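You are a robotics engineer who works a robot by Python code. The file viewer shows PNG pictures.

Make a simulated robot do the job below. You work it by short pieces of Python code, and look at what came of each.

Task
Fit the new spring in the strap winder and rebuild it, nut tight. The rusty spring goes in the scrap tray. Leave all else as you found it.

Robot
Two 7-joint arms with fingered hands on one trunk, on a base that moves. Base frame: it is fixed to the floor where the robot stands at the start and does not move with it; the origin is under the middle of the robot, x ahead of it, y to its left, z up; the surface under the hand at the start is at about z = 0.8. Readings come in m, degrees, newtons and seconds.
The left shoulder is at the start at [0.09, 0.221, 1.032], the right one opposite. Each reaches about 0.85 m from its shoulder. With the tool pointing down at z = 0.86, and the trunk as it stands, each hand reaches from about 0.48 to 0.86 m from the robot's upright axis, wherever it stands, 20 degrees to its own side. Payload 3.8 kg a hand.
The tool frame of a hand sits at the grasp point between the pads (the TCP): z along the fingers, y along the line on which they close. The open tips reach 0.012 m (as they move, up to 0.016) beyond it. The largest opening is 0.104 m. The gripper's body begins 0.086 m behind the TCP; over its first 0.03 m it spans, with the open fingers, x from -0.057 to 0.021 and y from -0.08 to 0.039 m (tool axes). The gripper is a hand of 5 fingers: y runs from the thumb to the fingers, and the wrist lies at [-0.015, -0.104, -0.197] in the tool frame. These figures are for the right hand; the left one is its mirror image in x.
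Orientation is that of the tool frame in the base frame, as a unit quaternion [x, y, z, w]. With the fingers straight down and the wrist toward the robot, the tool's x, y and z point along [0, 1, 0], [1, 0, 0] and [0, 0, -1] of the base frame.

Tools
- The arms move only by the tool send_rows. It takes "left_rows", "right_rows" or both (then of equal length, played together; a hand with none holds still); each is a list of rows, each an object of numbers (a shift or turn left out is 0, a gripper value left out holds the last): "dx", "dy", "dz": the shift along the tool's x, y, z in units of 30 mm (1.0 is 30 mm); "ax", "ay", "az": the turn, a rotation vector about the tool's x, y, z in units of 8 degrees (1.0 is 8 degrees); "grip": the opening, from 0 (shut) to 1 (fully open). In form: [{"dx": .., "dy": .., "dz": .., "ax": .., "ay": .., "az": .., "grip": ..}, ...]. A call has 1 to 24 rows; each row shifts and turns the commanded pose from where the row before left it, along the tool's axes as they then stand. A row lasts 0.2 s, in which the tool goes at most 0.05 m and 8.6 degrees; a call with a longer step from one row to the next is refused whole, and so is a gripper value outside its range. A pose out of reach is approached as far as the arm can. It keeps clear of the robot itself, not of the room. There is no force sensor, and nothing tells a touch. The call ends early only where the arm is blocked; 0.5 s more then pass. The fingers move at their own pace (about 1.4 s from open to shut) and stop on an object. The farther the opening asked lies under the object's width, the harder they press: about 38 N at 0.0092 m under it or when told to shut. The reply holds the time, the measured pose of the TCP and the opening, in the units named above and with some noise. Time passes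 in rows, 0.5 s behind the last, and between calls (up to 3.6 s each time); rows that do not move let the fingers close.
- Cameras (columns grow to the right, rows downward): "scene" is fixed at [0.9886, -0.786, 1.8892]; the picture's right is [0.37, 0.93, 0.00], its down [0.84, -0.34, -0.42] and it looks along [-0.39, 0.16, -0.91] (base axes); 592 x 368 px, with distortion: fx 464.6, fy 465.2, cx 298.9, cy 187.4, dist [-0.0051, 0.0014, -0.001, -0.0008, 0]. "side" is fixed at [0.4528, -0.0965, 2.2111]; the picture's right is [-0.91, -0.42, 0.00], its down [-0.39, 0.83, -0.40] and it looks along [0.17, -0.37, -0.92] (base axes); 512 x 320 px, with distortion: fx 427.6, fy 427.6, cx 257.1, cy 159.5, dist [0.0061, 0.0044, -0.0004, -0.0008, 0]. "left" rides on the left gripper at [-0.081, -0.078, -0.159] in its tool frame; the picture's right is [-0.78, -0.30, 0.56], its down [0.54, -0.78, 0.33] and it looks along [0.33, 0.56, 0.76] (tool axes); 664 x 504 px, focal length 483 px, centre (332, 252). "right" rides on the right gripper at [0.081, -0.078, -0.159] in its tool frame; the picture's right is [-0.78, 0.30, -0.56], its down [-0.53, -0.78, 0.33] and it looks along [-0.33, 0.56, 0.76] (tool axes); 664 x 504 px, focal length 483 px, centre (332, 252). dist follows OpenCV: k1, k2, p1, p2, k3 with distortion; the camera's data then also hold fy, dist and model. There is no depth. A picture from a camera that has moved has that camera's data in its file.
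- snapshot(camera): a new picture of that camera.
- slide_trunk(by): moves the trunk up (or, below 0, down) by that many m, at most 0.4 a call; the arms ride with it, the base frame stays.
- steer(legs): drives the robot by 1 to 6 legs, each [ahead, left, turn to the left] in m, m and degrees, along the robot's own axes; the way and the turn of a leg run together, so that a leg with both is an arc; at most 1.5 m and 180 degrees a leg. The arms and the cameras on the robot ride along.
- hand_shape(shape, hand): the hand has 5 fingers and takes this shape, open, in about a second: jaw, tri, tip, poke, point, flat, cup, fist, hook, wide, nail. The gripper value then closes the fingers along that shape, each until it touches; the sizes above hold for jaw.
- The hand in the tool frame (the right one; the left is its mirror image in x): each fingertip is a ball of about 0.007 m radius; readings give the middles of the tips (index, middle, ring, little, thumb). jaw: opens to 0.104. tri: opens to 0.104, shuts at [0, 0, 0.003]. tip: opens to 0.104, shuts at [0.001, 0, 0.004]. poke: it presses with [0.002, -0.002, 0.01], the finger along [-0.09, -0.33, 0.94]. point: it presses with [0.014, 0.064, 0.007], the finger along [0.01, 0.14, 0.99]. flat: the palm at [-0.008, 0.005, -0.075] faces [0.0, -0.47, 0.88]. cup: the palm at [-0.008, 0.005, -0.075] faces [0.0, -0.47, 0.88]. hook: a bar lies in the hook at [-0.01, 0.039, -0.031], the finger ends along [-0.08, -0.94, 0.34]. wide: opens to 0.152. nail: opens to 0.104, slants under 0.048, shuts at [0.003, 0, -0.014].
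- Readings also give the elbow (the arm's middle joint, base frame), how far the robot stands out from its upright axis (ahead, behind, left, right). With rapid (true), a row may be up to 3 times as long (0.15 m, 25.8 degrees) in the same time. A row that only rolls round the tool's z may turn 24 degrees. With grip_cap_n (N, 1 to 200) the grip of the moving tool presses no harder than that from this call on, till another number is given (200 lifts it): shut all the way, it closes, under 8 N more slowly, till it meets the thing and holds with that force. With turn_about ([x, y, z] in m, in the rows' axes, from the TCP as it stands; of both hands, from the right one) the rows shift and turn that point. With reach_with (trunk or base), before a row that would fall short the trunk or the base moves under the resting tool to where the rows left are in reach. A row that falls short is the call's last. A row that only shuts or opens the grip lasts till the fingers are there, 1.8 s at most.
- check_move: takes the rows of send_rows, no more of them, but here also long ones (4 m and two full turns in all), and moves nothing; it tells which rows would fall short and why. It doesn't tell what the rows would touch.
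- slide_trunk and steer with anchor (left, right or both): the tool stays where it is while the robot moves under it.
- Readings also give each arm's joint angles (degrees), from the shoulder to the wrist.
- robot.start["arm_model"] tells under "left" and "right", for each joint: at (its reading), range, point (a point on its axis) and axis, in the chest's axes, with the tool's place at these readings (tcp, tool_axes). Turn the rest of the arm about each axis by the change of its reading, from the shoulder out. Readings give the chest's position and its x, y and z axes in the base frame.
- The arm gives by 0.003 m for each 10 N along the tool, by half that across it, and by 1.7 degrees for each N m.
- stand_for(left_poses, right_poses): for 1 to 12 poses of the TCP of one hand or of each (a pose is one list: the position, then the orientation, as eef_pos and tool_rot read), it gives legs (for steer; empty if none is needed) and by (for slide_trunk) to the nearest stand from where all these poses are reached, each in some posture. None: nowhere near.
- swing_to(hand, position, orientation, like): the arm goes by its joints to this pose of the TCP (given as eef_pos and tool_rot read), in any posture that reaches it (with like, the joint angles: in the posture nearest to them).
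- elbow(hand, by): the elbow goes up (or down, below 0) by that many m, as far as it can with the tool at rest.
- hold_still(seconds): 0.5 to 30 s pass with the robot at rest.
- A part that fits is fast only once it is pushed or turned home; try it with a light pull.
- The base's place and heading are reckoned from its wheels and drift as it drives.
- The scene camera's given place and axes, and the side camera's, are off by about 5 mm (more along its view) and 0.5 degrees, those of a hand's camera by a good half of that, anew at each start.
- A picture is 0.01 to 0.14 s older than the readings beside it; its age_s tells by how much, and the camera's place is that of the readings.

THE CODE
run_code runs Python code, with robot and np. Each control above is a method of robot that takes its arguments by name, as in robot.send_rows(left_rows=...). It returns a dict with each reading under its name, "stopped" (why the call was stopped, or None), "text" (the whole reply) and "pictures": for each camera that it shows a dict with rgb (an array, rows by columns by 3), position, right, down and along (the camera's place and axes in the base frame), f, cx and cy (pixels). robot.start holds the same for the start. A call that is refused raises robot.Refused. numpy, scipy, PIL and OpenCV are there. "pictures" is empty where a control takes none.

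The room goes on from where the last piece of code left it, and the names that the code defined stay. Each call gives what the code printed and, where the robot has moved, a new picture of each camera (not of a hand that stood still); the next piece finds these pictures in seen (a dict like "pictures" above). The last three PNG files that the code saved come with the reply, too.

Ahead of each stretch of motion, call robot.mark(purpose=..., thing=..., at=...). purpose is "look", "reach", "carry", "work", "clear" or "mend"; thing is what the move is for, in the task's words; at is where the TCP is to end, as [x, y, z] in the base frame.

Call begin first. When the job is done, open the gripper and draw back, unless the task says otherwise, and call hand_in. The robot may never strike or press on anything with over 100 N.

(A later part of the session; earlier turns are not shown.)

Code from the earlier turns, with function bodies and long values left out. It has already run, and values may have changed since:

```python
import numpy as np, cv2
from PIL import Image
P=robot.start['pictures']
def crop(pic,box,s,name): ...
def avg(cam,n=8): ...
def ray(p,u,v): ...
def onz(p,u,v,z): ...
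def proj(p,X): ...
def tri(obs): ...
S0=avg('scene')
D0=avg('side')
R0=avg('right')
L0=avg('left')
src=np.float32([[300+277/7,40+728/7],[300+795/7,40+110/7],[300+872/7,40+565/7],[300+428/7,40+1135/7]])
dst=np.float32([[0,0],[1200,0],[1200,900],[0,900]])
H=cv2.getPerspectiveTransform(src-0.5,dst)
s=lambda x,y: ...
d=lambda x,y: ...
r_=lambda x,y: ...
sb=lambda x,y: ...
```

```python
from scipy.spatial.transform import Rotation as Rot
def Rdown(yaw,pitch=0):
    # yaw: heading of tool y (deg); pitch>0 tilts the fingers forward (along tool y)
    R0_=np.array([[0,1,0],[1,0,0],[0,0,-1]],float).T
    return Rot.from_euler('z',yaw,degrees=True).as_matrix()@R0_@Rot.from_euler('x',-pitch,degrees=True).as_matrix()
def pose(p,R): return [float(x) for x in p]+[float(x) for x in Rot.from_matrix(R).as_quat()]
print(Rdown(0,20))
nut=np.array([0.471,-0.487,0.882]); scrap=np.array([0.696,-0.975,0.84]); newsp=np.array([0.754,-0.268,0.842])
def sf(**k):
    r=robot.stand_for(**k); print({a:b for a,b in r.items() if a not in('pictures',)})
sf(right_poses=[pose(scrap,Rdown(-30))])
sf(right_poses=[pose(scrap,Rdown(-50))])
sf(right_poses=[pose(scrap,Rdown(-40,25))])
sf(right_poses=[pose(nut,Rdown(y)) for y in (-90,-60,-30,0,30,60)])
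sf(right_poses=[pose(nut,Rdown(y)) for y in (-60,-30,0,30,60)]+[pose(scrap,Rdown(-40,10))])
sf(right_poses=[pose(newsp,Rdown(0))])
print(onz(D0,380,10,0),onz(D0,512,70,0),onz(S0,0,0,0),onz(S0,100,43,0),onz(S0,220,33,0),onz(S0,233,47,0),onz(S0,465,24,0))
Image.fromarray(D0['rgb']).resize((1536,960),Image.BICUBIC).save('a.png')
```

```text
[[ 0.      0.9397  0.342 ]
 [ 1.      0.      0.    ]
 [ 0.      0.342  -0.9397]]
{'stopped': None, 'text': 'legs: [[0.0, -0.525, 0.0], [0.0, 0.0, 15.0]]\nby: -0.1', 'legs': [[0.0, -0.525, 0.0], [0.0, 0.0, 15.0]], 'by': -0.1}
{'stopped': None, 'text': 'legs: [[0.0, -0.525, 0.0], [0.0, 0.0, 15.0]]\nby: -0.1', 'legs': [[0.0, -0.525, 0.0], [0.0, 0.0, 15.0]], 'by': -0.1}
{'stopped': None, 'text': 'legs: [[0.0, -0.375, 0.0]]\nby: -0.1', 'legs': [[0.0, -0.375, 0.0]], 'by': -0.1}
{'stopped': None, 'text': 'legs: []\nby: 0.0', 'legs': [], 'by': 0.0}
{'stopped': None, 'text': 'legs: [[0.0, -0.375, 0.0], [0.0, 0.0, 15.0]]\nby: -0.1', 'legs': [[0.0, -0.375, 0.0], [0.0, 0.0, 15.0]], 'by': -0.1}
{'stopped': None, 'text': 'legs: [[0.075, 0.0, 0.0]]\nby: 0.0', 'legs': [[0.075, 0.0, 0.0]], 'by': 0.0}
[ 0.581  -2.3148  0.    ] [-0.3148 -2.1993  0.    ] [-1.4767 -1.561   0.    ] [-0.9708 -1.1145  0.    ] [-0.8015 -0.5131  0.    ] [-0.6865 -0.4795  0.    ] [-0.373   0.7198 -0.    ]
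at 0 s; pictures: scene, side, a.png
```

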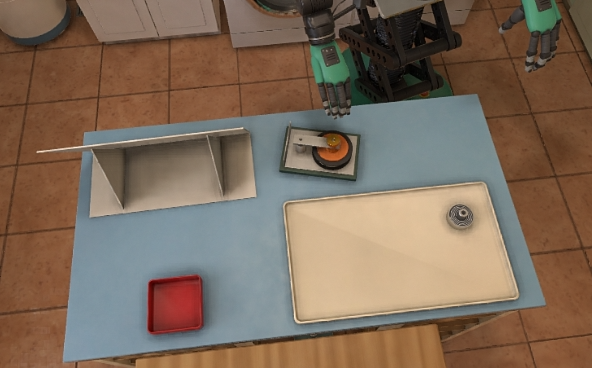

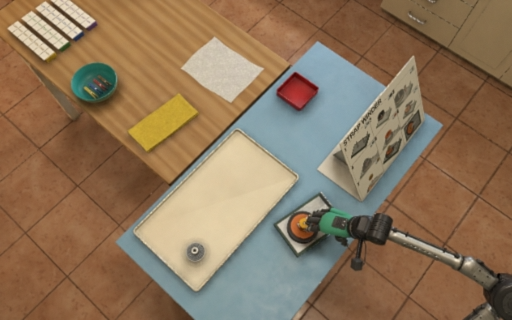

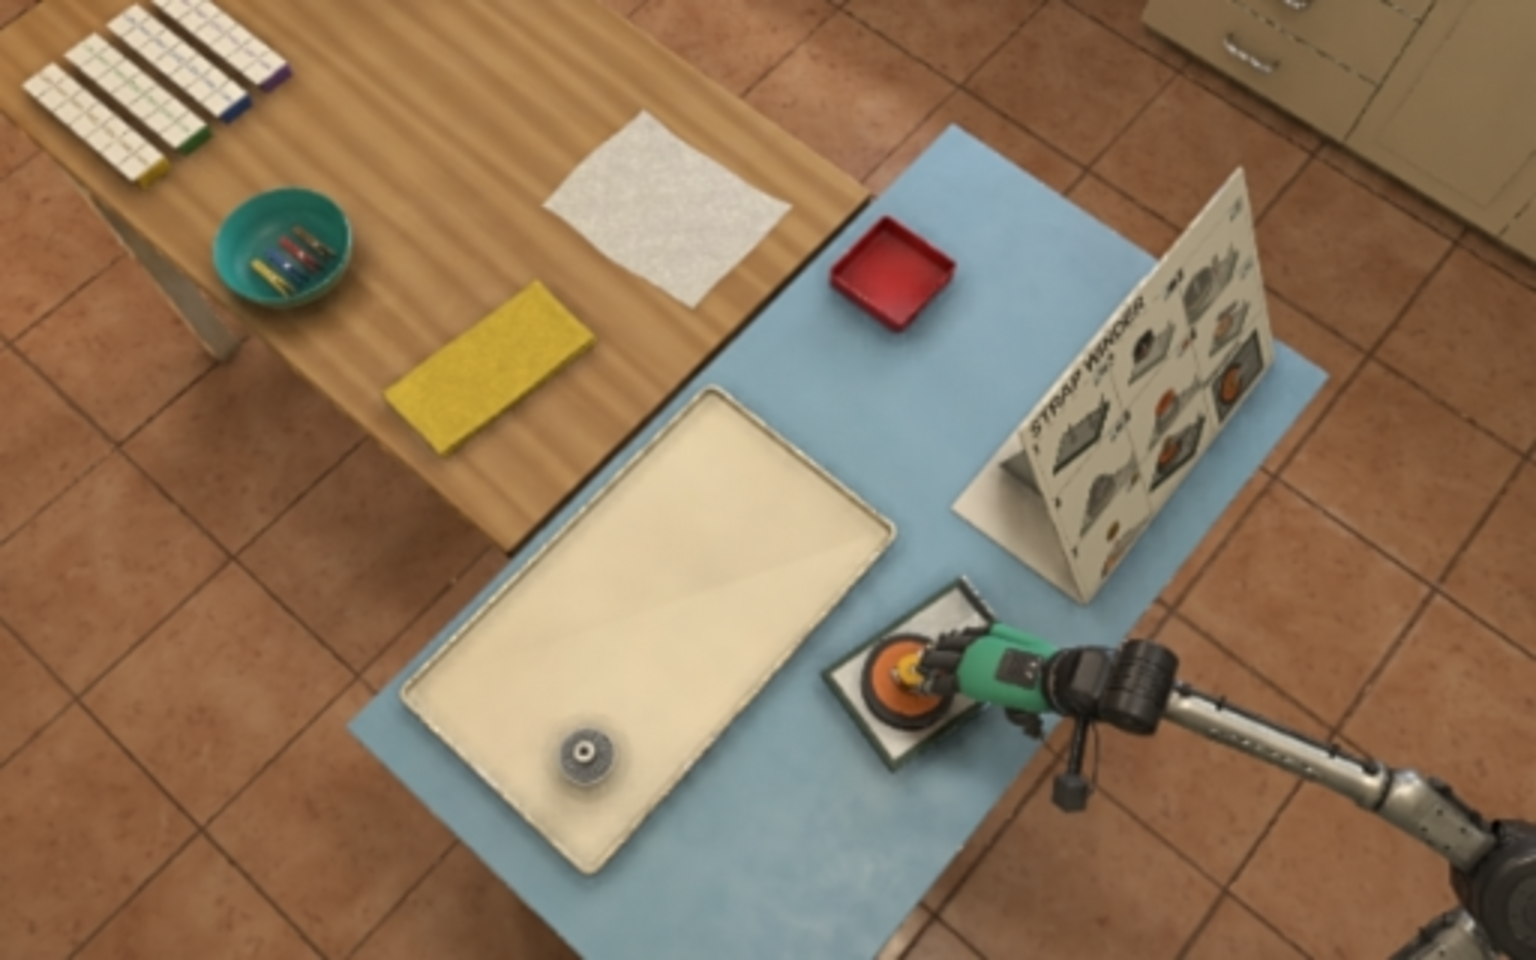

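```python
from scipy.optimize import least_squares
AM=robot.start['arm_model']
def fk(side,q):
    m=AM[side]; T=np.eye(4); pts=[]
    for i in range(7):
        p=np.array(m['point'][i]); a=np.array(m['axis'][i]); a=a/np.linalg.norm(a)
        pts.append(T[:3,:3]@p+T[:3,3])
        R=Rot.from_rotvec(a*np.radians(q[i]-m['at'][i])).as_matrix()
        A=np.eye(4);A[:3,:3]=R;A[:3,3]=p-R@p; T=T@A
    return T[:3,:3]@np.array(m['tcp'])+T[:3,3], T[:3,:3]@np.array(m['tool_axes']).T, np.array(pts)
def chest(x,y,h,cx=0.0523,cz=1.0429,pitch=16.4):
    Rz=Rot.from_euler('z',h,degrees=True).as_matrix()
    return np.array([x,y,0])+Rz@np.array([cx,0,cz]), Rz@Rot.from_euler('y',pitch,degrees=True).as_matrix()
def ik(side,C,p,R,q0,w=0.002,ez=None):
    cp,cR=C; pl=cR.T@(np.array(p)-cp); Rl=cR.T@R
    lo,hi=np.array(AM[side]['range']).T
    q0=np.clip(q0,lo+0.5,hi-0.5)
    def f(q):
        a,b,pts=fk(side,q)
        e=[(a-pl)*10,Rot.from_matrix(b@Rl.T).as_rotvec()*2,w*np.radians(q-q0)*3]
        if ez is not None: e.append([((cR@pts[3]+cp)[2]-ez)*0.3])
        return np.concatenate(e)
    r=least_squares(f,q0,bounds=(lo,hi),x_scale=50,max_nfev=60)
    a,b,pts=fk(side,r.x)
    return r.x,np.linalg.norm(a-pl),np.degrees(Rot.from_matrix(b@Rl.T).magnitude()),pts@cR.T+cp
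r=robot.check_move(right_rows=[dict(dx=-0.9,dy=2.7,dz=2.0),dict(az=-10),dict(az=-10)])
print({a:b for a,b in r.items() if a!='pictures'})
for u,v in [(1357,285),(1345,255),(1320,215),(1300,195),(1030,160),(1045,145),(1055,310)]:
    print([ (np.round(onz(S0,u/3,v/3,z)[:2],3)) for z in (0.05,0.15,0.25)])
qs=np.array(robot.start['right_joint angles'])
for C,name in [(chest(0,0,0),'now'),(chest(0.03,-0.375,14),'s1'),(chest(0.03,-0.375,14,0.0,1.2,0),'s1up'),(chest(0.03,-0.375,0),'s2'),(chest(0.03,-0.375,0,0.0,1.2,0),'s2up')]:
    print(name)
    for ys in ([0,30,60,90,120],[0,-30,-60,-90,-120]):
        q=qs
        for y in ys:
            q,e,ea,pts=ik('right',C,nut,Rdown(y),q); print('  ',y,np.round(q),round(e,4),round(ea,1),np.round(pts[3],2))
    for n,p,R in [('scrap',scrap,Rdown(-35,5)),('new',newsp,Rdown(25))]:
        q,e,ea,pts=ik('right',C,p,R,qs); print('  ',n,np.round(q),round(e,4),round(ea,1),np.round(pts[3],2),np.round(pts[5],2))
```

```text
{'stopped': None, 'text': 'right hand would fall short: row 3 (row 3: joint 3, 6 at its end (1 is at the shoulder); short by 0.002 m and 23.0 degrees; another posture of the arm reaches the last pose; with reach_with the robot looks for a place from which the rows are in reach)\nright fingertips at the last pose, as now bent (base frame): [[0.417, -0.472, 0.905], [0.422, -0.455, 0.904], [0.427, -0.44, 0.908], [0.434, -0.426, 0.927], [0.529, -0.506, 0.906]]', 'right hand would fall short': 'row 3 (row 3: joint 3, 6 at its end (1 is at the shoulder); short by 0.002 m and 23.0 degrees; another posture of the arm reaches the last pose; with reach_with the robot looks for a place from which the rows are in reach)', 'right fingertips at the last pose, as now bent (base frame)': [[0.417, -0.472, 0.905], [0.422, -0.455, 0.904], [0.427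, -0.44, 0.908], [0.434, -0.426, 0.927], [0.529, -0.506, 0.906]]}
[array([0.029, 0.395]), array([0.081, 0.33 ]), array([0.133, 0.266])]
[array([-0.029,  0.406]), array([0.026, 0.341]), array([0.081, 0.276])]
[array([-0.115,  0.408]), array([-0.055,  0.343]), array([0.005, 0.278])]
[array([-0.164,  0.397]), array([-0.101,  0.333]), array([-0.038,  0.269])]
[array([-0.397,  0.013]), array([-0.322, -0.03 ]), array([-0.246, -0.074])]
[array([-0.417,  0.05 ]), array([-0.34 ,  0.004]), array([-0.264, -0.041])]
[array([-0.108, -0.074]), array([-0.048, -0.112]), array([ 0.011, -0.151])]
now
   0 [ 55. 115. -45. 112. 104. -43.   5.] 0.0 0.0 [ 0.04 -0.49  1.13]
   30 [ 64. 106. -49.  99. 123. -58. -40.] 0.0 0.0 [ 0.06 -0.51  1.09]
   60 [ 67.  92. -44.  84. 125. -82. -68.] 0.0 0.0 [ 0.11 -0.51  1.04]
   90 [  78.   77.  -45.   69.  116. -108.  -91.] 0.0 0.0 [ 0.18 -0.5   1.01]
   120 [ 123.   69. -106.   59.  126. -115. -123.] 0.0 0.0 [ 0.22 -0.48  1.06]
   0 [ 55. 115. -45. 112. 104. -43.   5.] 0.0 0.0 [ 0.04 -0.49  1.13]
   -30 [ 51. 114. -38. 119.  77. -55.  56.] 0.0 0.0 [ 0.05 -0.5   1.13]
   -60 [ 46. 100. -26. 119.  63. -86.  86.] 0.0 0.0 [ 0.09 -0.51  1.08]
   -90 [  3. 119.   6. 111.  80. -89. 118.] 0.0 0.0 [ 0.15 -0.48  1.17]
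   -120 [-12. 128.  14.  97.  97. -96. 139.] 0.0 0.0 [ 0.2  -0.45  1.18]
   scrap [ 90.  56. -28.  11.  48. -23. -15.] 0.1626 25.8 [ 0.27 -0.45  1.01] [ 0.46 -0.72  0.98]
   new [-57. 147.  53.  51. 132. -43. -21.] 0.0 0.0 [ 0.34 -0.36  1.09] [ 0.67 -0.33  1.04]
s1
   0 [ 15. 147.  12. 144.  95. -43.  87.] 0.0175 5.6 [ 0.24 -0.71  1.28]
   30 [ 24. 142.  -5. 144. 109. -23.  35.] 0.0124 4.0 [ 0.21 -0.74  1.26]
   60 [ 34. 118. -14. 141. 118. -36. -10.] 0.0 0.0 [ 0.22 -0.82  1.16]
   90 [ 44.  86. -17. 130. 115. -70. -36.] 0.0 0.0 [ 0.28 -0.84  1.02]
   120 [ 57.  67. -26. 119. 116. -95. -57.] 0.0 0.0 [ 0.33 -0.8   0.95]
   0 [ 15. 147.  12. 144.  95. -43.  87.] 0.0175 5.6 [ 0.24 -0.71  1.28]
   -30 [  4. 147.  27. 144.  95. -67. 124.] 0.0048 1.5 [ 0.28 -0.69  1.27]
   -60 [ -9. 147.  38. 136. 104. -86. 148.] 0.0 0.0 [ 0.33 -0.68  1.25]
   -90 [-20. 147.  43. 124. 116. -97. 169.] 0.0 0.0 [ 0.37 -0.66  1.23]
   -120 [-16. 147.  32. 114. 133. -95. 172.] 0.0177 9.7 [ 0.36 -0.67  1.23]
   scrap [ -2. 117. -20.  69. 106. -29.  37.] 0.0 0.0 [ 0.3  -0.81  1.14] [ 0.59 -0.92  1.03]
   new [-66. 147.  79.  81.  71. -49.  47.] 0.025 6.4 [ 0.46 -0.64  1.06] [ 0.64 -0.37  1.03]
s1up
   0 [ 43.  71. -68. 137.  27. -79.  84.] 0.0 0.0 [ 0.28 -0.82  1.12]
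   30 [ 44.  81. -68. 135.  40. -52.  52.] 0.0 0.0 [ 0.25 -0.84  1.15]
   60 [ 46.  82. -67. 127.  74. -40.  -1.] 0.0 0.0 [ 0.25 -0.84  1.16]
   90 [ 46.  76. -62. 115. 102. -53. -49.] 0.0 0.0 [ 0.27 -0.83  1.14]
   120 [ 50.  65. -62. 103. 109. -75. -78.] 0.0 0.0 [ 0.3  -0.8   1.12]
   0 [ 43.  71. -68. 137.  27. -79.  84.] 0.0 0.0 [ 0.28 -0.82  1.12]
   -30 [  43.   57.  -66.  132.   26. -106.  107.] 0.0 0.0 [ 0.31 -0.77  1.08]
   -60 [  69.   49.  -90.  122.   49. -115.  144.] 0.0 0.0 [ 0.36 -0.73  1.12]
   -90 [  79.   43.  -98.  110.   72. -115.  172.] 0.0002 0.1 [ 0.39 -0.7   1.15]
   -120 [  78.   41.  -94.   89.   87. -115.  172.] 0.0298 14.4 [ 0.39 -0.69  1.15]
   scrap [ 54.  68. -70.  41.  68. -33.  35.] 0.0 0.0 [ 0.3  -0.81  1.13] [ 0.59 -0.92  1.03]
   new [ 74.  -1. -86.  19.  72. -40.  14.] 0.0 0.0 [ 0.39 -0.48  1.12] [ 0.67 -0.33  1.04]
s2
   0 [ -4. 147.  35. 140.  81. -47.  98.] 0.0 0.0 [ 0.23 -0.74  1.26]
   30 [ -5. 133.  30. 139.  86. -34.  54.] 0.0 0.0 [ 0.22 -0.8   1.22]
   60 [-18. 121.  40. 130. 113. -38.  -5.] 0.0 0.0 [ 0.23 -0.84  1.16]
   90 [-34. 122.  54. 119. 134. -52. -49.] 0.0 0.0 [ 0.27 -0.83  1.13]
   120 [-44. 130.  62. 107. 144. -70. -79.] 0.0 0.0 [ 0.31 -0.8   1.12]
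   0 [ -4. 147.  35. 140.  81. -47.  98.] 0.0 0.0 [ 0.23 -0.74  1.26]
   -30 [-23. 147.  54. 134.  85. -79. 122.] 0.0 0.0 [ 0.3  -0.73  1.22]
   -60 [ -56.  147.   82.  124.   84. -115.  145.] 0.0001 0.1 [ 0.37 -0.73  1.11]
   -90 [ -54.  147.   80.  116.   98. -115.  169.] 0.0134 5.0 [ 0.37 -0.73  1.12]
   -120 [ -41.  147.   64.  105.  119. -105.  172.] 0.033 14.9 [ 0.35 -0.73  1.16]
   scrap [ 85.  63. -56.  60.  54. -61.  31.] 0.0 0.0 [ 0.27 -0.85  0.99] [ 0.59 -0.92  1.03]
   new [-66. 147.  77.  93.  62. -33.  54.] 0.1086 20.1 [ 0.38 -0.73  1.06] [ 0.57 -0.47  1.01]
s2up
   0 [ 46.  50. -68. 126.  26. -82.  71.] 0.0 0.0 [ 0.23 -0.8   1.06]
   30 [ 49.  58. -68. 124.  43. -59.  38.] 0.0 0.0 [ 0.21 -0.83  1.09]
   60 [ 50.  58. -65. 116.  73. -53.  -9.] 0.0 0.0 [ 0.21 -0.83  1.1 ]
   90 [ 51.  51. -61. 103.  94. -66. -50.] 0.0 0.0 [ 0.24 -0.81  1.08]
   120 [ 56.  41. -63.  89. 101. -85. -79.] 0.0 0.0 [ 0.27 -0.77  1.08]
   0 [ 46.  50. -68. 126.  26. -82.  71.] 0.0 0.0 [ 0.23 -0.8   1.06]
   -30 [  45.   37.  -67.  121.   19. -107.   94.] 0.0 0.0 [ 0.25 -0.75  1.03]
   -60 [  68.   31.  -88.  110.   44. -115.  134.] 0.0 0.0 [ 0.32 -0.72  1.1 ]
   -90 [  80.   23.  -98.   97.   69. -115.  164.] 0.0 0.0 [ 0.34 -0.69  1.15]
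   -120 [  82.   17. -100.   75.   87. -115.  172.] 0.0188 8.5 [ 0.35 -0.65  1.15]
   scrap [ 67.  35. -54.  11.  54. -33.  15.] 0.0075 1.5 [ 0.31 -0.74  1.12] [ 0.58 -0.91  1.03]
   new [ 72. -18. -80.  11.  64. -33.  10.] 0.0327 6.7 [ 0.33 -0.48  1.12] [ 0.62 -0.35  1.03]
at 0 s; pictures: scene, side
```

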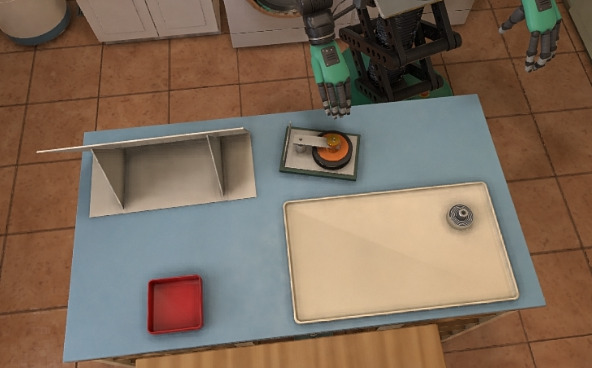

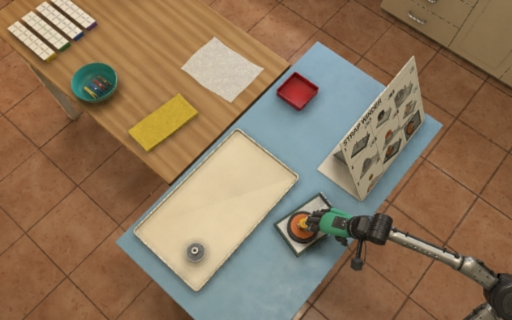

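```python
from scipy.spatial.transform import Slerp
ST={'right':dict(p=np.array(robot.start['right_eef_pos']),R=Rdown(0),g=1.0)}
LAST=[robot.start]
def yaw_of(R): return np.degrees(np.arctan2(R[1,1],R[0,1]))
def meas(r=None,side='right'):
    r=r or LAST[0]; return np.array(r[side+'_eef_pos']),Rot.from_quat(r[side+'_tool_rot']).as_matrix()
def show(r,side='right',tips=False):
    LAST[0]=r; p,R=meas(r,side)
    print('t',r['t'],'stop',r['stopped'],'p',p,'yaw %.1f'%yaw_of(R),'z-axis',R[:,2],'w',r[side+'_gripper_width'])
    if side in ST: print('   err mm',np.round((p-ST[side]['p'])*1000,1),'rot',np.round(np.degrees(Rot.from_matrix(R@ST[side]['R'].T).as_rotvec()),2),'q',r[side+'_joint angles'],'elb',r[side+'_elbow'])
    if tips: print('   tips',r[side+'_fingertips'])
def rows_from(poses,side='right'):
    p,R=ST[side]['p'],ST[side]['R']; rows=[]
    for q,Q,g in poses:
        dd=R.T@(q-p)/0.03; a=np.degrees(Rot.from_matrix(R.T@Q).as_rotvec())/8
        dd[np.abs(dd)<1e-6]=0; a[np.abs(a)<1e-6]=0
        row=dict(dx=dd[0],dy=dd[1],dz=dd[2],ax=a[0],ay=a[1],az=a[2]); row={k:float(v) for k,v in row.items()}
        if g is not None: row['grip']=float(g)
        rows.append(row); p,R=q,Q
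    return rows
def seg(p0,R0_,p1,R1,n=None,v=0.035,w=8.0,g=None,ease=True):
    p0=np.array(p0,float);p1=np.array(p1,float)
    ang=np.degrees(Rot.from_matrix(R0_.T@R1).magnitude()); L=np.linalg.norm(p1-p0)
    m=max(L/v,ang/w,1e-6)
    if n is None: n=int(np.ceil(m))+(1 if ease and m>2 else 0)
    wts=np.ones(n)
    if ease and n>=4: wts[0]=wts[-1]=0.5
    ts=np.cumsum(wts)/wts.sum(); ts[-1]=1
    sl=Slerp([0,1],Rot.from_matrix([R0_,R1]))
    return [(p0+(p1-p0)*t,sl(t).as_matrix(),g) for t in ts]
def play(poses,side='right',check=False,**kw):
    if check:
        r=robot.check_move(**{side+'_rows':rows_from(poses[:24] if len(poses)<=24 else poses[1::2]+[poses[-1]],side)}); print(r['text']); return r
    for i in range(0,len(poses),24):
        ch=poses[i:i+24]
        r=robot.send_rows(**{side+'_rows':rows_from(ch,side)},**kw)
        ST[side]['p'],ST[side]['R']=ch[-1][0],ch[-1][1]
        show(r,side)
        if r['stopped'] or 'short' in r['text']: print(r['text']); break
    return r
def to(p,R=None,side='right',**k):
    return seg(ST[side]['p'],ST[side]['R'],p,ST[side]['R'] if R is None else R,**k)
G=lambda w:w/0.104
VIEWS={'R0':(R0,)+meas(robot.start)}
def grab(name,n=4,cam='right'):
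    acc=None;ps=[];Rs=[];cs=[]
    for i in range(n):
        r=robot.snapshot(camera=cam); p=r['pictures'][cam]
        acc=p['rgb'].astype(float) if acc is None else acc+p['rgb']
        cs.append([p[k] for k in('position','right','down','along')])
        if cam+'_eef_pos' in r: a,b=meas(r,cam); ps.append(a);Rs.append(b)
    p=dict(p); p['rgb']=np.clip(acc/n+0.5,0,255).astype(np.uint8)
    for k,v in zip(('position','right','down','along'),np.mean(cs,0)): p[k]=v
    if ps: VIEWS[name]=(p,np.mean(ps,0),Rot.from_matrix(Rs).mean().as_matrix())
    else: VIEWS[name]=(p,)+meas(None,cam if cam in('left','right') else 'right')
    return p
path=to([0.471,-0.487,0.935],Rdown(-75),g=G(0.056))
play(path,check=True)
robot.mark(purpose='reach',thing='nut',at=[0.471,-0.487,0.935])
r=robot.hand_shape(shape='tri',hand='right'); show(r,tips=True)
r=play(path); print(r['right_fingertips']); print(r['text'])
R1=grab('R1'); print(robot.snapshot(camera='right').keys())
crop(R1,(0,0,664,504),2,'a.png')
```

```text
every row is in reach
right fingertips at the last pose, as now bent (base frame): [[0.493, -0.541, 0.932], [0.476, -0.546, 0.931], [0.46, -0.551, 0.935], [0.445, -0.552, 0.954], [0.456, -0.429, 0.933]]
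t 0.9 stop None p [ 0.3912 -0.4599  0.9681] yaw 0.1 z-axis [-0.0014  0.0014 -1.    ] w 0.1021
   err mm [-0.1  0.   0. ] rot [0.08 0.08 0.08] q [68.0, 132.9, -44.7, 123.4, 118.8, -51.1, 0.3] elb [-0.0443, -0.4532, 1.1619]
   tips [[0.009, 0.0585, 0.0031], [-0.0093, 0.0591, 0.0041], [-0.0246, -0.0081, -0.05], [-0.0364, -0.0091, -0.0562], [-0.0003, -0.0594, 0.002]]
t 3.6 stop None p [ 0.472  -0.4871  0.9341] yaw -75.1 z-axis [-0.0025  0.0037 -1.    ] w 0.0553
   err mm [ 1.  -0.1 -0.9] rot [ 0.21  0.14 -0.05] q [16.8, 130.7, -6.1, 112.9, 88.7, -74.6, 100.9] elb [0.1204, -0.4442, 1.2196]
[[0.0087, 0.0352, 0.0034], [-0.0084, 0.0346, 0.0033], [-0.0248, -0.0072, -0.055], [-0.0365, -0.0084, -0.0627], [-0.0001, -0.0363, 0.0038]]
t: 3.6
left_eef_pos: [0.4928, -0.0586, 1.0556]
left_tool_rot: [0.707, 0.708, 0.0, -0.001]
left_gripper_width: 0.1035
left_shape: jaw
left_fingertips: [[-0.006, 0.0583, 0.0027], [0.0109, 0.0593, 0.0042], [0.0281, 0.0596, 0.0001], [0.0431, 0.0575, -0.0197], [0.0003, -0.0591, 0.0011]]
left_joint angles: [114.3, 8.8, -60.2, 96.9, 61.4, -115.2, 73.9]
left_elbow: [0.3762, 0.2391, 1.0878]
right_eef_pos: [0.472, -0.4871, 0.9341]
right_tool_rot: [0.991, 0.13, -0.001, -0.002]
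right_gripper_width: 0.0553
right_shape: tri
right_fingertips: [[0.0087, 0.0352, 0.0034], [-0.0084, 0.0346, 0.0033], [-0.0248, -0.0072, -0.055], [-0.0365, -0.0084, -0.0627], [-0.0001, -0.0363, 0.0038]]
right_joint angles: [16.8, 130.7, -6.1, 112.9, 88.7, -74.6, 100.9]
right_elbow: [0.1204, -0.4442, 1.2196]
right joints allow a turn about the tool's z of: [110.0, -160.0]
trunk travel left (down, up): [-0.125, 0.331]
robot x, y, heading: [0.0005, 0.0006, 0.1]
stands out: [0.57, 0.316, 0.306, 0.557]
chest position: [0.0523, 0.0003, 1.0428]
chest axes: [[0.9592, 0.0, -0.2826], [0.0, 1.0, 0.0001], [0.2826, -0.0001, 0.9592]]
dict_keys(['stopped', 'text', 'taken', 'pictures'])
at 4 s; pictures: scene, right, side, a.png
```

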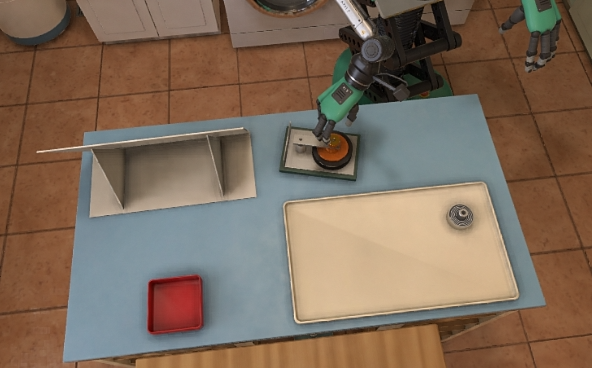

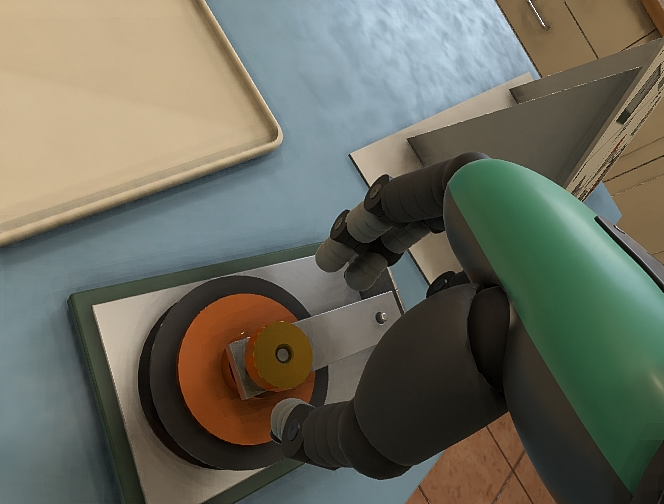

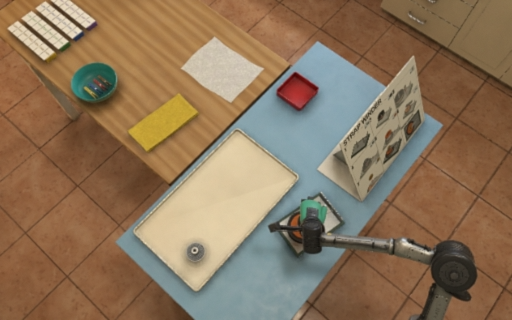

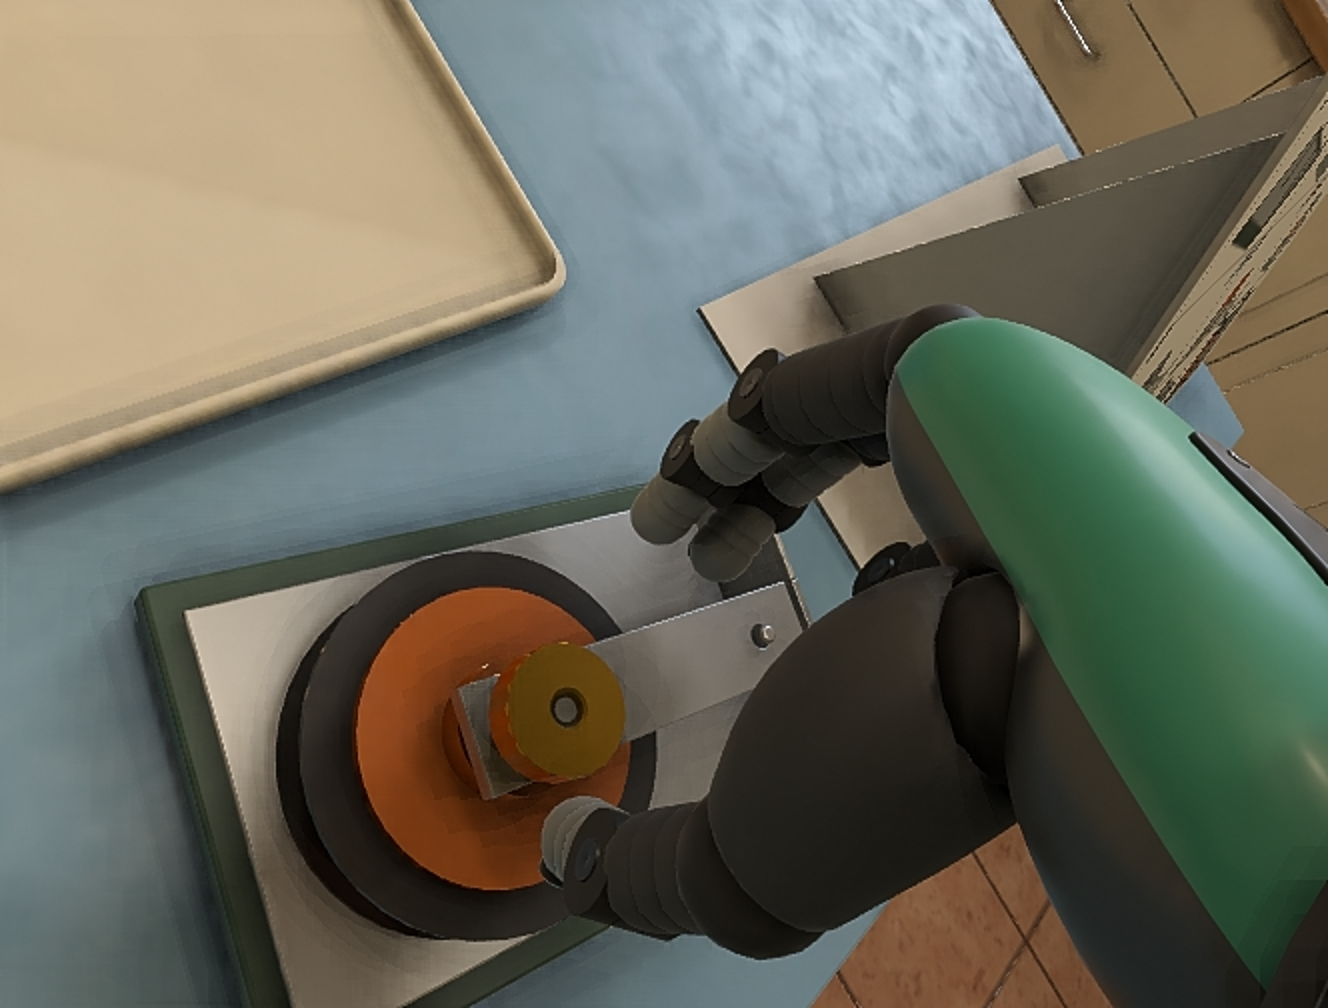

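```python
def zoom(pic,box,s,name,pts=None,circ=None,gam=0.75):
    a=(255*(pic['rgb']/255.)**gam).astype(np.uint8)
    im=np.array(Image.fromarray(a).crop(box).resize((int((box[2]-box[0])*s),int((box[3]-box[1])*s)),Image.BICUBIC))
    for x in range((box[0]//10+1)*10,box[2],10):
        X=int((x-box[0])*s); cv2.line(im,(X,0),(X,8),(255,255,255),1)
        if x%20==0: cv2.putText(im,str(x),(X-14,22),0,0.45,(255,255,255),1)
    for y in range((box[1]//10+1)*10,box[3],10):
        Y=int((y-box[1])*s); cv2.line(im,(0,Y),(8,Y),(255,255,255),1)
        if y%20==0: cv2.putText(im,str(y),(10,Y+5),0,0.45,(255,255,255),1)
    if pts is not None:
        for u,v in pts: cv2.circle(im,(int((u-box[0])*s),int((v-box[1])*s)),1,(0,255,255),-1)
    if name: Image.fromarray(im).save(name)
    return im
def circ3(c,r,n=60):
    t=np.linspace(0,2*np.pi,n,endpoint=False); return np.array(c)+r*np.stack([np.cos(t),np.sin(t),0*t],1)
def ball(pic,c,r=0.007,n=30):
    dd=np.array(c)-pic['position']; dd/=np.linalg.norm(dd); a=np.cross(dd,[0.3,0.5,0.1]);a/=np.linalg.norm(a);b=np.cross(dd,a)
    t=np.linspace(0,2*np.pi,n,endpoint=False); return proj(pic,c+r*(np.outer(np.cos(t),a)+np.outer(np.sin(t),b)))
p,R=meas()
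tips=np.array(LAST[0]['right_fingertips'])[[0,1,4]]
pts=np.vstack([ball(R1,p+R@t) for t in tips])
zoom(R1,(210,220,410,460),5,'a.png',pts)
zoom(R1,(50,230,260,504),4,'b.png')
zoom(R0,(135,185,385,400),5,'c.png')
for n,o in dict(nut=[(R0,200+782/6,210+426/6),(R1,567/2,709/2)],pl1=[r_(120,297),(R1,185/2,610/2)],br=[(R0,200+695/6,210+287/6),(R1,458/2,686/2)],br2=[(R0,200+528/6,210+385/6),(R1,495/2,797/2)],pl2=[r_(485,117),(R1,185/2,610/2)],b2=[r_(487,88),(R1,143/2,590/2)]).items(): print(n,*tri(o))
```

```text
nut [ 0.4693 -0.4907  0.8887] [0.0015, 0.0015]
pl1 [ 0.5366 -0.4626  0.6895] [0.0482, 0.0482]
br [ 0.4899 -0.483   0.8712] [0.0019, 0.0019]
br2 [ 0.4661 -0.4687  0.8729] [0.0019, 0.0019]
pl2 [ 0.5492 -0.4668  0.8231] [0.002, 0.002]
b2 [ 0.5602 -0.4645  0.8201] [0.0019, 0.0019]
at 4 s; pictures: a.png, b.png, c.png
```

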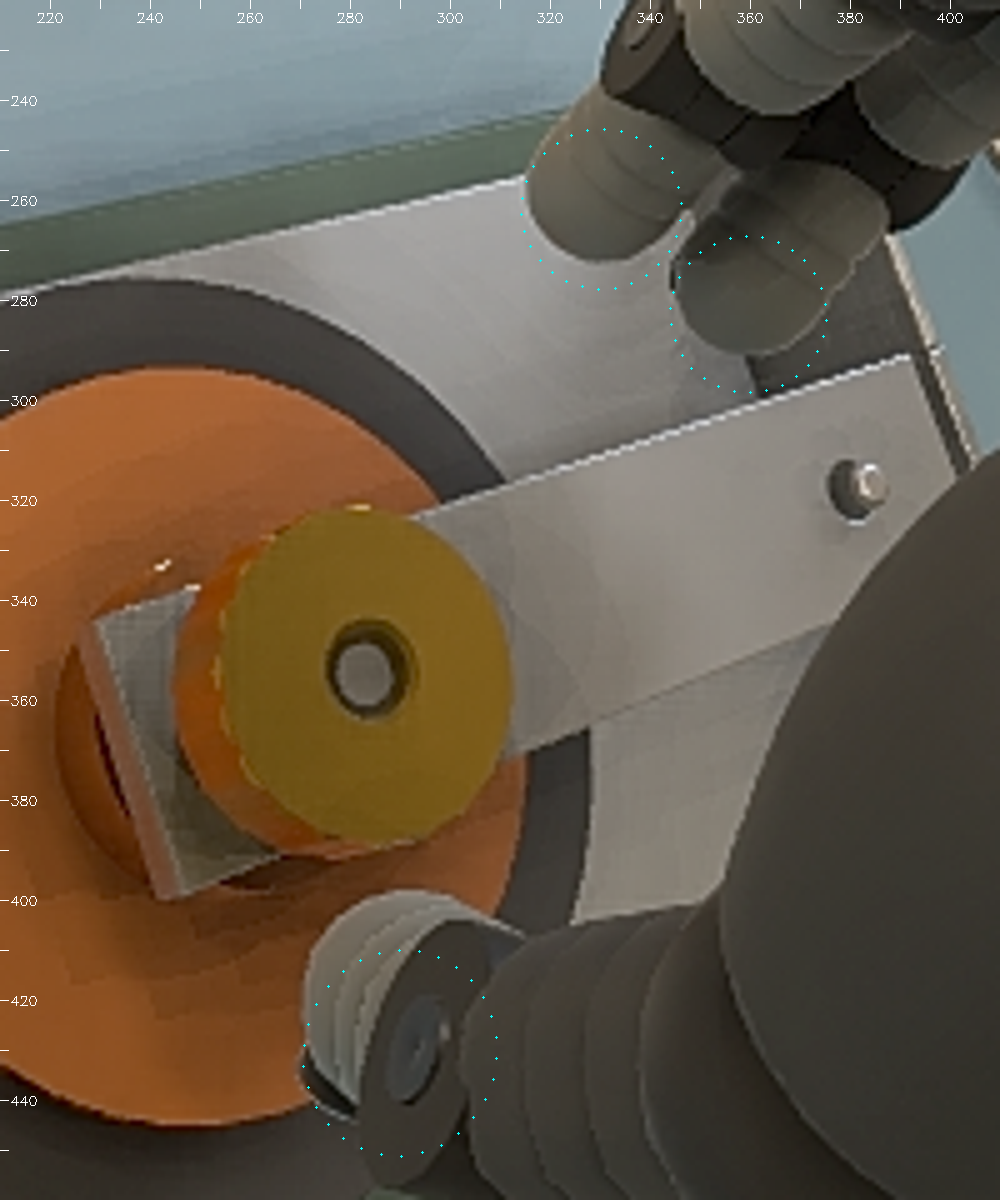

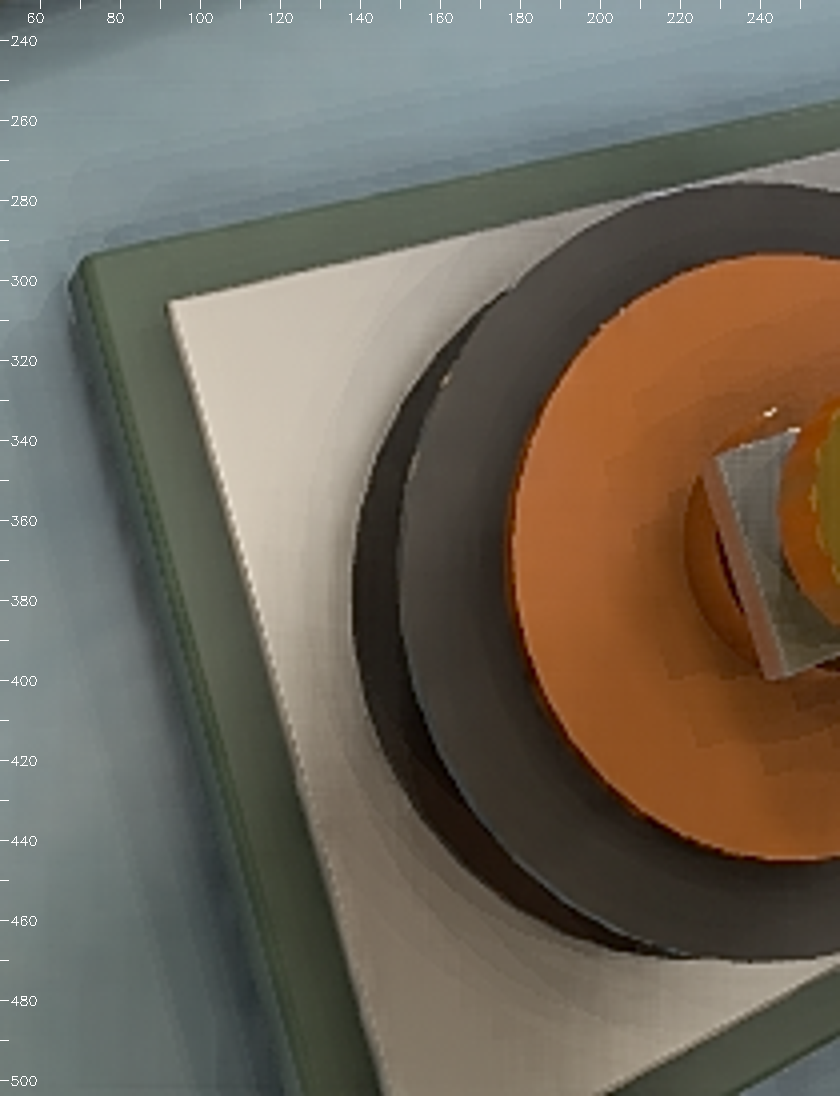

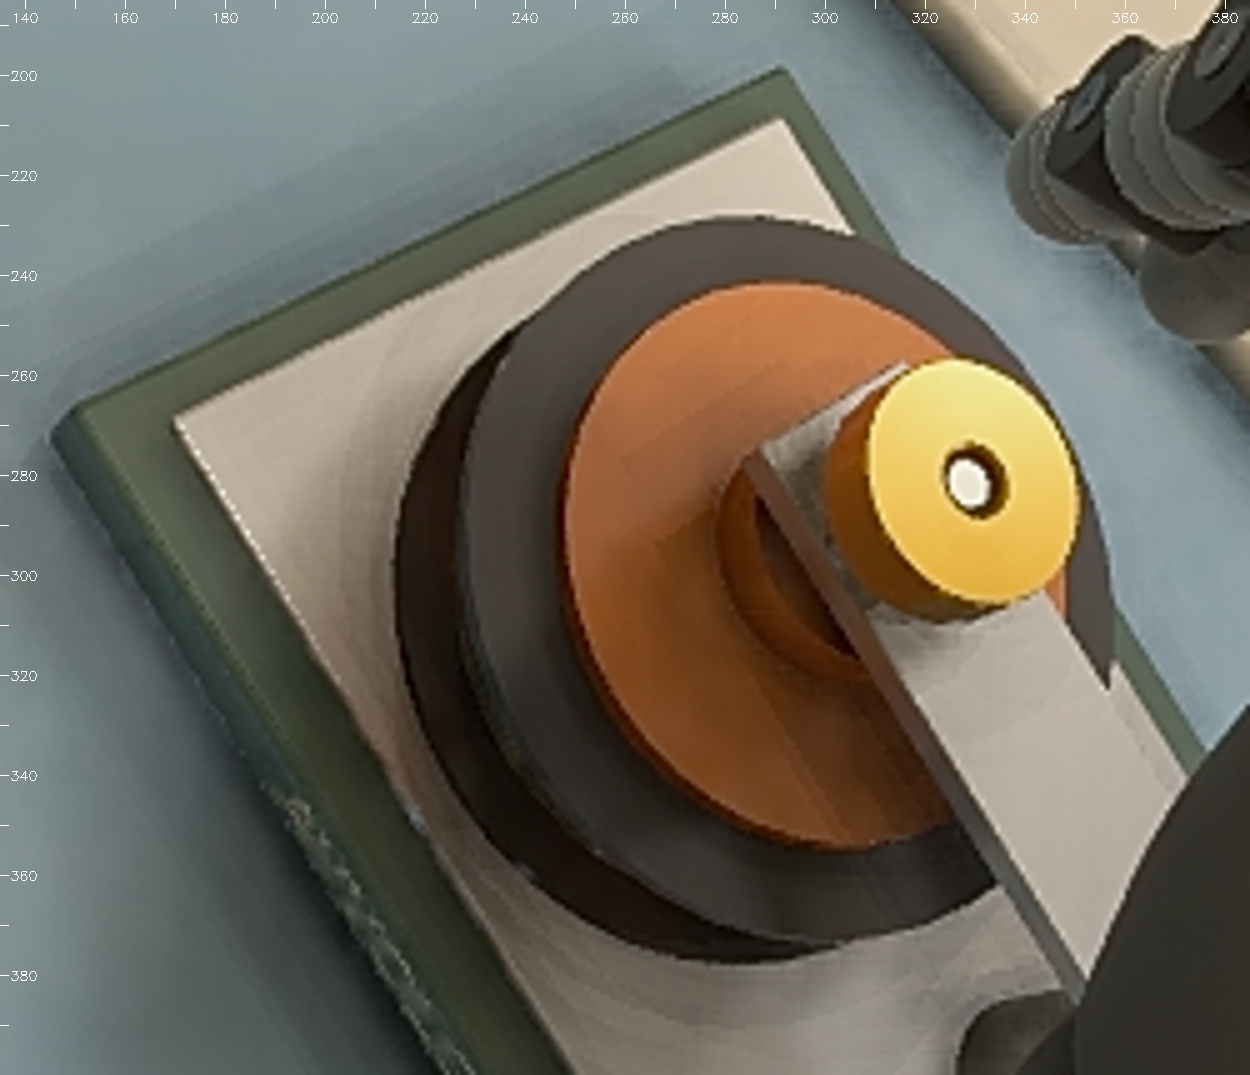

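```python
CAL=np.zeros(6)
def cal(pic,c=None):
    c=CAL if c is None else c
    Rc=np.array([pic['right'],pic['down'],pic['along']]).T
    U,_,Vt=np.linalg.svd(Rc); Rc=U@Vt
    R2=Rc@Rot.from_rotvec(np.radians(c[3:6])).as_matrix()
    q=dict(pic); q['position']=pic['position']+Rc@(c[:3]/1000); q['right'],q['down'],q['along']=R2.T; return q
V=lambda n,c=None:cal(VIEWS[n][0],c)
OBS={'nut':[('R0',330.3,281.0),('R1',283.5,354.5)],
 'br1':[('R0',315.8,257.7),('R1',229.0,343.6)],'br2':[('R0',287.6,274.0),('R1',246.6,398.8)],
 'pl2':[('R0',291.4,208.6),('R1',92.6,305.2)],'b2':[('R0',291.6,198.8),('R1',72.0,294.4)]}
TIPOBS=[('R1',[0.0087,0.0350,0.0034],330.7,256.3),('R1',[-0.0085,0.0348,0.0033],360.3,275.6)]
def BA(tipsig=2.0,verbose=True):
    names=list(OBS); X0=np.array([tri([(V(n),u,v) for n,u,v in OBS[k]])[0] for k in names])
    vs=sorted({n for k in names for n,_,_ in OBS[k]})
    def f(x):
        c=x[:6]; X=x[6:6+3*len(names)].reshape(-1,3); dv=x[6+3*len(names):].reshape(-1,6)
        cams={n:cal(V(n,c),dv[i]) for i,n in enumerate(vs)}
        e=[c[:3]/2.5,c[3:]/0.3,(dv[:,:3]/0.25).ravel(),(dv[:,3:]/0.05).ravel()]
        for k,P_ in zip(names,X):
            for n,u,v in OBS[k]: e.append((proj(cams[n],P_)[0]-(u,v))/0.5)
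        for n,t,u,v in TIPOBS: e.append((proj(V(n,c),VIEWS[n][1]+VIEWS[n][2]@t)[0]-(u,v))/tipsig)
        return np.concatenate(e)
    r=least_squares(f,np.concatenate([CAL,X0.ravel(),np.zeros(6*len(vs))]),x_scale='jac')
    C=np.linalg.pinv(r.jac.T@r.jac); sd=np.sqrt(np.diag(C))
    X=dict(zip(names,r.x[6:6+3*len(names)].reshape(-1,3)))
    if verbose:
        print('cal',r.x[:6],'sd',sd[:6],'chi2',2*r.cost,len(r.fun)-len(r.x))
        for i,k in enumerate(names): print(' ',k,X[k],np.round(sd[6+3*i:9+3*i]*1000,1))
    return r.x[:6],X
BA(100); CAL,XW=BA()
def fitcirc(obs,c0,r0,fix=None):
    # obs: list of (pic,[(u,v)..]); fix: dict idx->value for x,y,z,r
    x0=np.array(list(c0)+[r0],float); fix=fix or {}; fr=[i for i in range(4) if i not in fix]
    for i,v in fix.items(): x0[i]=v
    def f(y):
        x=x0.copy();x[fr]=y
        return np.array([(np.linalg.norm((onz(pic,u,v,x[2])-x[:3])[:2])-x[3])*1000 for pic,L in obs for u,v in L])
    r=least_squares(f,x0[fr],x_scale=0.001); x=x0.copy();x[fr]=r.x; return x,round(float(np.sqrt(np.mean(r.fun**2))),2)
A=lambda L,x0,y0,s:[(x0+a/s,y0+b/s) for a,b in L]
nutR0=A([(868,460),(885,395),(950,359),(1020,378),(1065,435),(1080,495),(1062,572),(995,605),(925,578),(885,525)],135,185,5)
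nutR1=A([(218,665),(245,568),(360,506),(440,532),(497,600),(514,680),(490,775),(400,843),(300,822),(240,758)],210,220,5)
print('nut',fitcirc([(V('R0'),nutR0),(V('R1'),nutR1)],XW['nut'],0.015))
covR0=A([(566,520),(590,405),(660,320),(775,282),(880,303),(945,350),(600,680),(700,795),(840,850),(940,830),(1065,610)],135,185,5)
covR1=A([(513,545),(540,415),(620,312),(775,254),(550,700),(650,815),(785,860)],50,230,4)+A([(435,495),(330,402),(526,790),(500,905)],210,220,5)
print('cover',fitcirc([(V('R0'),covR0),(V('R1'),covR1)],XW['nut']-[0,0,0.04],0.04))
drR0=A([(468,540),(520,335),(620,245),(745,215),(880,248),(1000,337),(1105,540),(1114,650),(990,888),(850,942),(690,910),(520,750)],135,185,5)
drR1=A([(401,560),(445,380),(600,225),(735,183),(450,750),(600,915),(770,960)],50,230,4)+A([(500,472),(380,360),(592,790),(575,915)],210,220,5)
print('drum',fitcirc([(V('R0'),drR0),(V('R1'),drR1)],XW['nut']-[0,0,0.04],0.05))
```

```text
cal [-0.1854  1.3324 -0.7096 -0.3546  0.0776 -0.2096] sd [2.4026 1.434  2.4493 0.2376 0.2886 0.2725] chi2 4.850635526433089 9
  nut [ 0.4666 -0.491   0.8872] [0.8 0.7 4.7]
  br1 [ 0.4872 -0.4832  0.8697] [1.  0.8 5.1]
  br2 [ 0.4635 -0.4687  0.8711] [0.8 1.  4.9]
  pl2 [ 0.5469 -0.467   0.8208] [2.1 1.1 6.4]
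  b2 [ 0.5581 -0.4649  0.8173] [2.3 1.2 6.5]
cal [-0.4362  1.4846 -0.6591 -0.3562  0.054  -0.2008] sd [1.1102 1.0579 2.2008 0.2341 0.258  0.2715] chi2 5.071582637684039 9
  nut [ 0.4666 -0.491   0.8866] [0.6 0.6 1.4]
  br1 [ 0.4872 -0.4831  0.869 ] [0.7 0.7 1.7]
  br2 [ 0.4635 -0.4687  0.8704] [0.6 0.7 1.5]
  pl2 [ 0.547  -0.4669  0.82  ] [1.3 0.9 2.6]
  b2 [ 0.5583 -0.4648  0.8165] [1.4 1.  2.7]
nut (array([ 0.4666, -0.491 ,  0.8872,  0.0163]), 0.18)
cover (array([ 0.4662, -0.4913,  0.8505,  0.0402]), 0.25)
drum (array([ 0.4661, -0.491 ,  0.8466,  0.0519]), 0.42)
at 4 s; pictures: none, as the robot has not moved
```

```python
AX=np.array([0.4665,-0.4911])
def P3(xy,z): return np.array([xy[0],xy[1],z])
robot.mark(purpose='reach',thing='nut',at=[0.4665,-0.4911,0.8835])
path=to(P3(AX,0.905),n=2,g=G(0.05))
path+=seg(path[-1][0],path[-1][1],P3(AX,0.8835),Rdown(-75),n=3,g=G(0.05))
r=play(path)
R2=grab('R2')
def tipspts(name,r=None):
    _,p,R=VIEWS[name]; t=np.array((r or LAST[0])['right_fingertips'])[[0,1,4]]
    return np.vstack([ball(V(name),p+R@x) for x in t])
zoom(R2,(200,220,420,440),5,'a.png',np.vstack([tipspts('R2'),proj(V('R2'),circ3(P3(AX,0.887),0.0163))]))
```

```text
t 5.2 stop None p [ 0.4687 -0.4913  0.8827] yaw -75.2 z-axis [-0.0025  0.0037 -1.    ] w 0.0498
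   err mm [ 2.2 -0.2 -0.8] rot [ 0.21  0.14 -0.18] q [13.4, 127.9, -9.2, 115.5, 82.4, -70.8, 106.6] elb [0.1265, -0.4541, 1.2071]
at 5 s; pictures: scene, right, side, a.png
```

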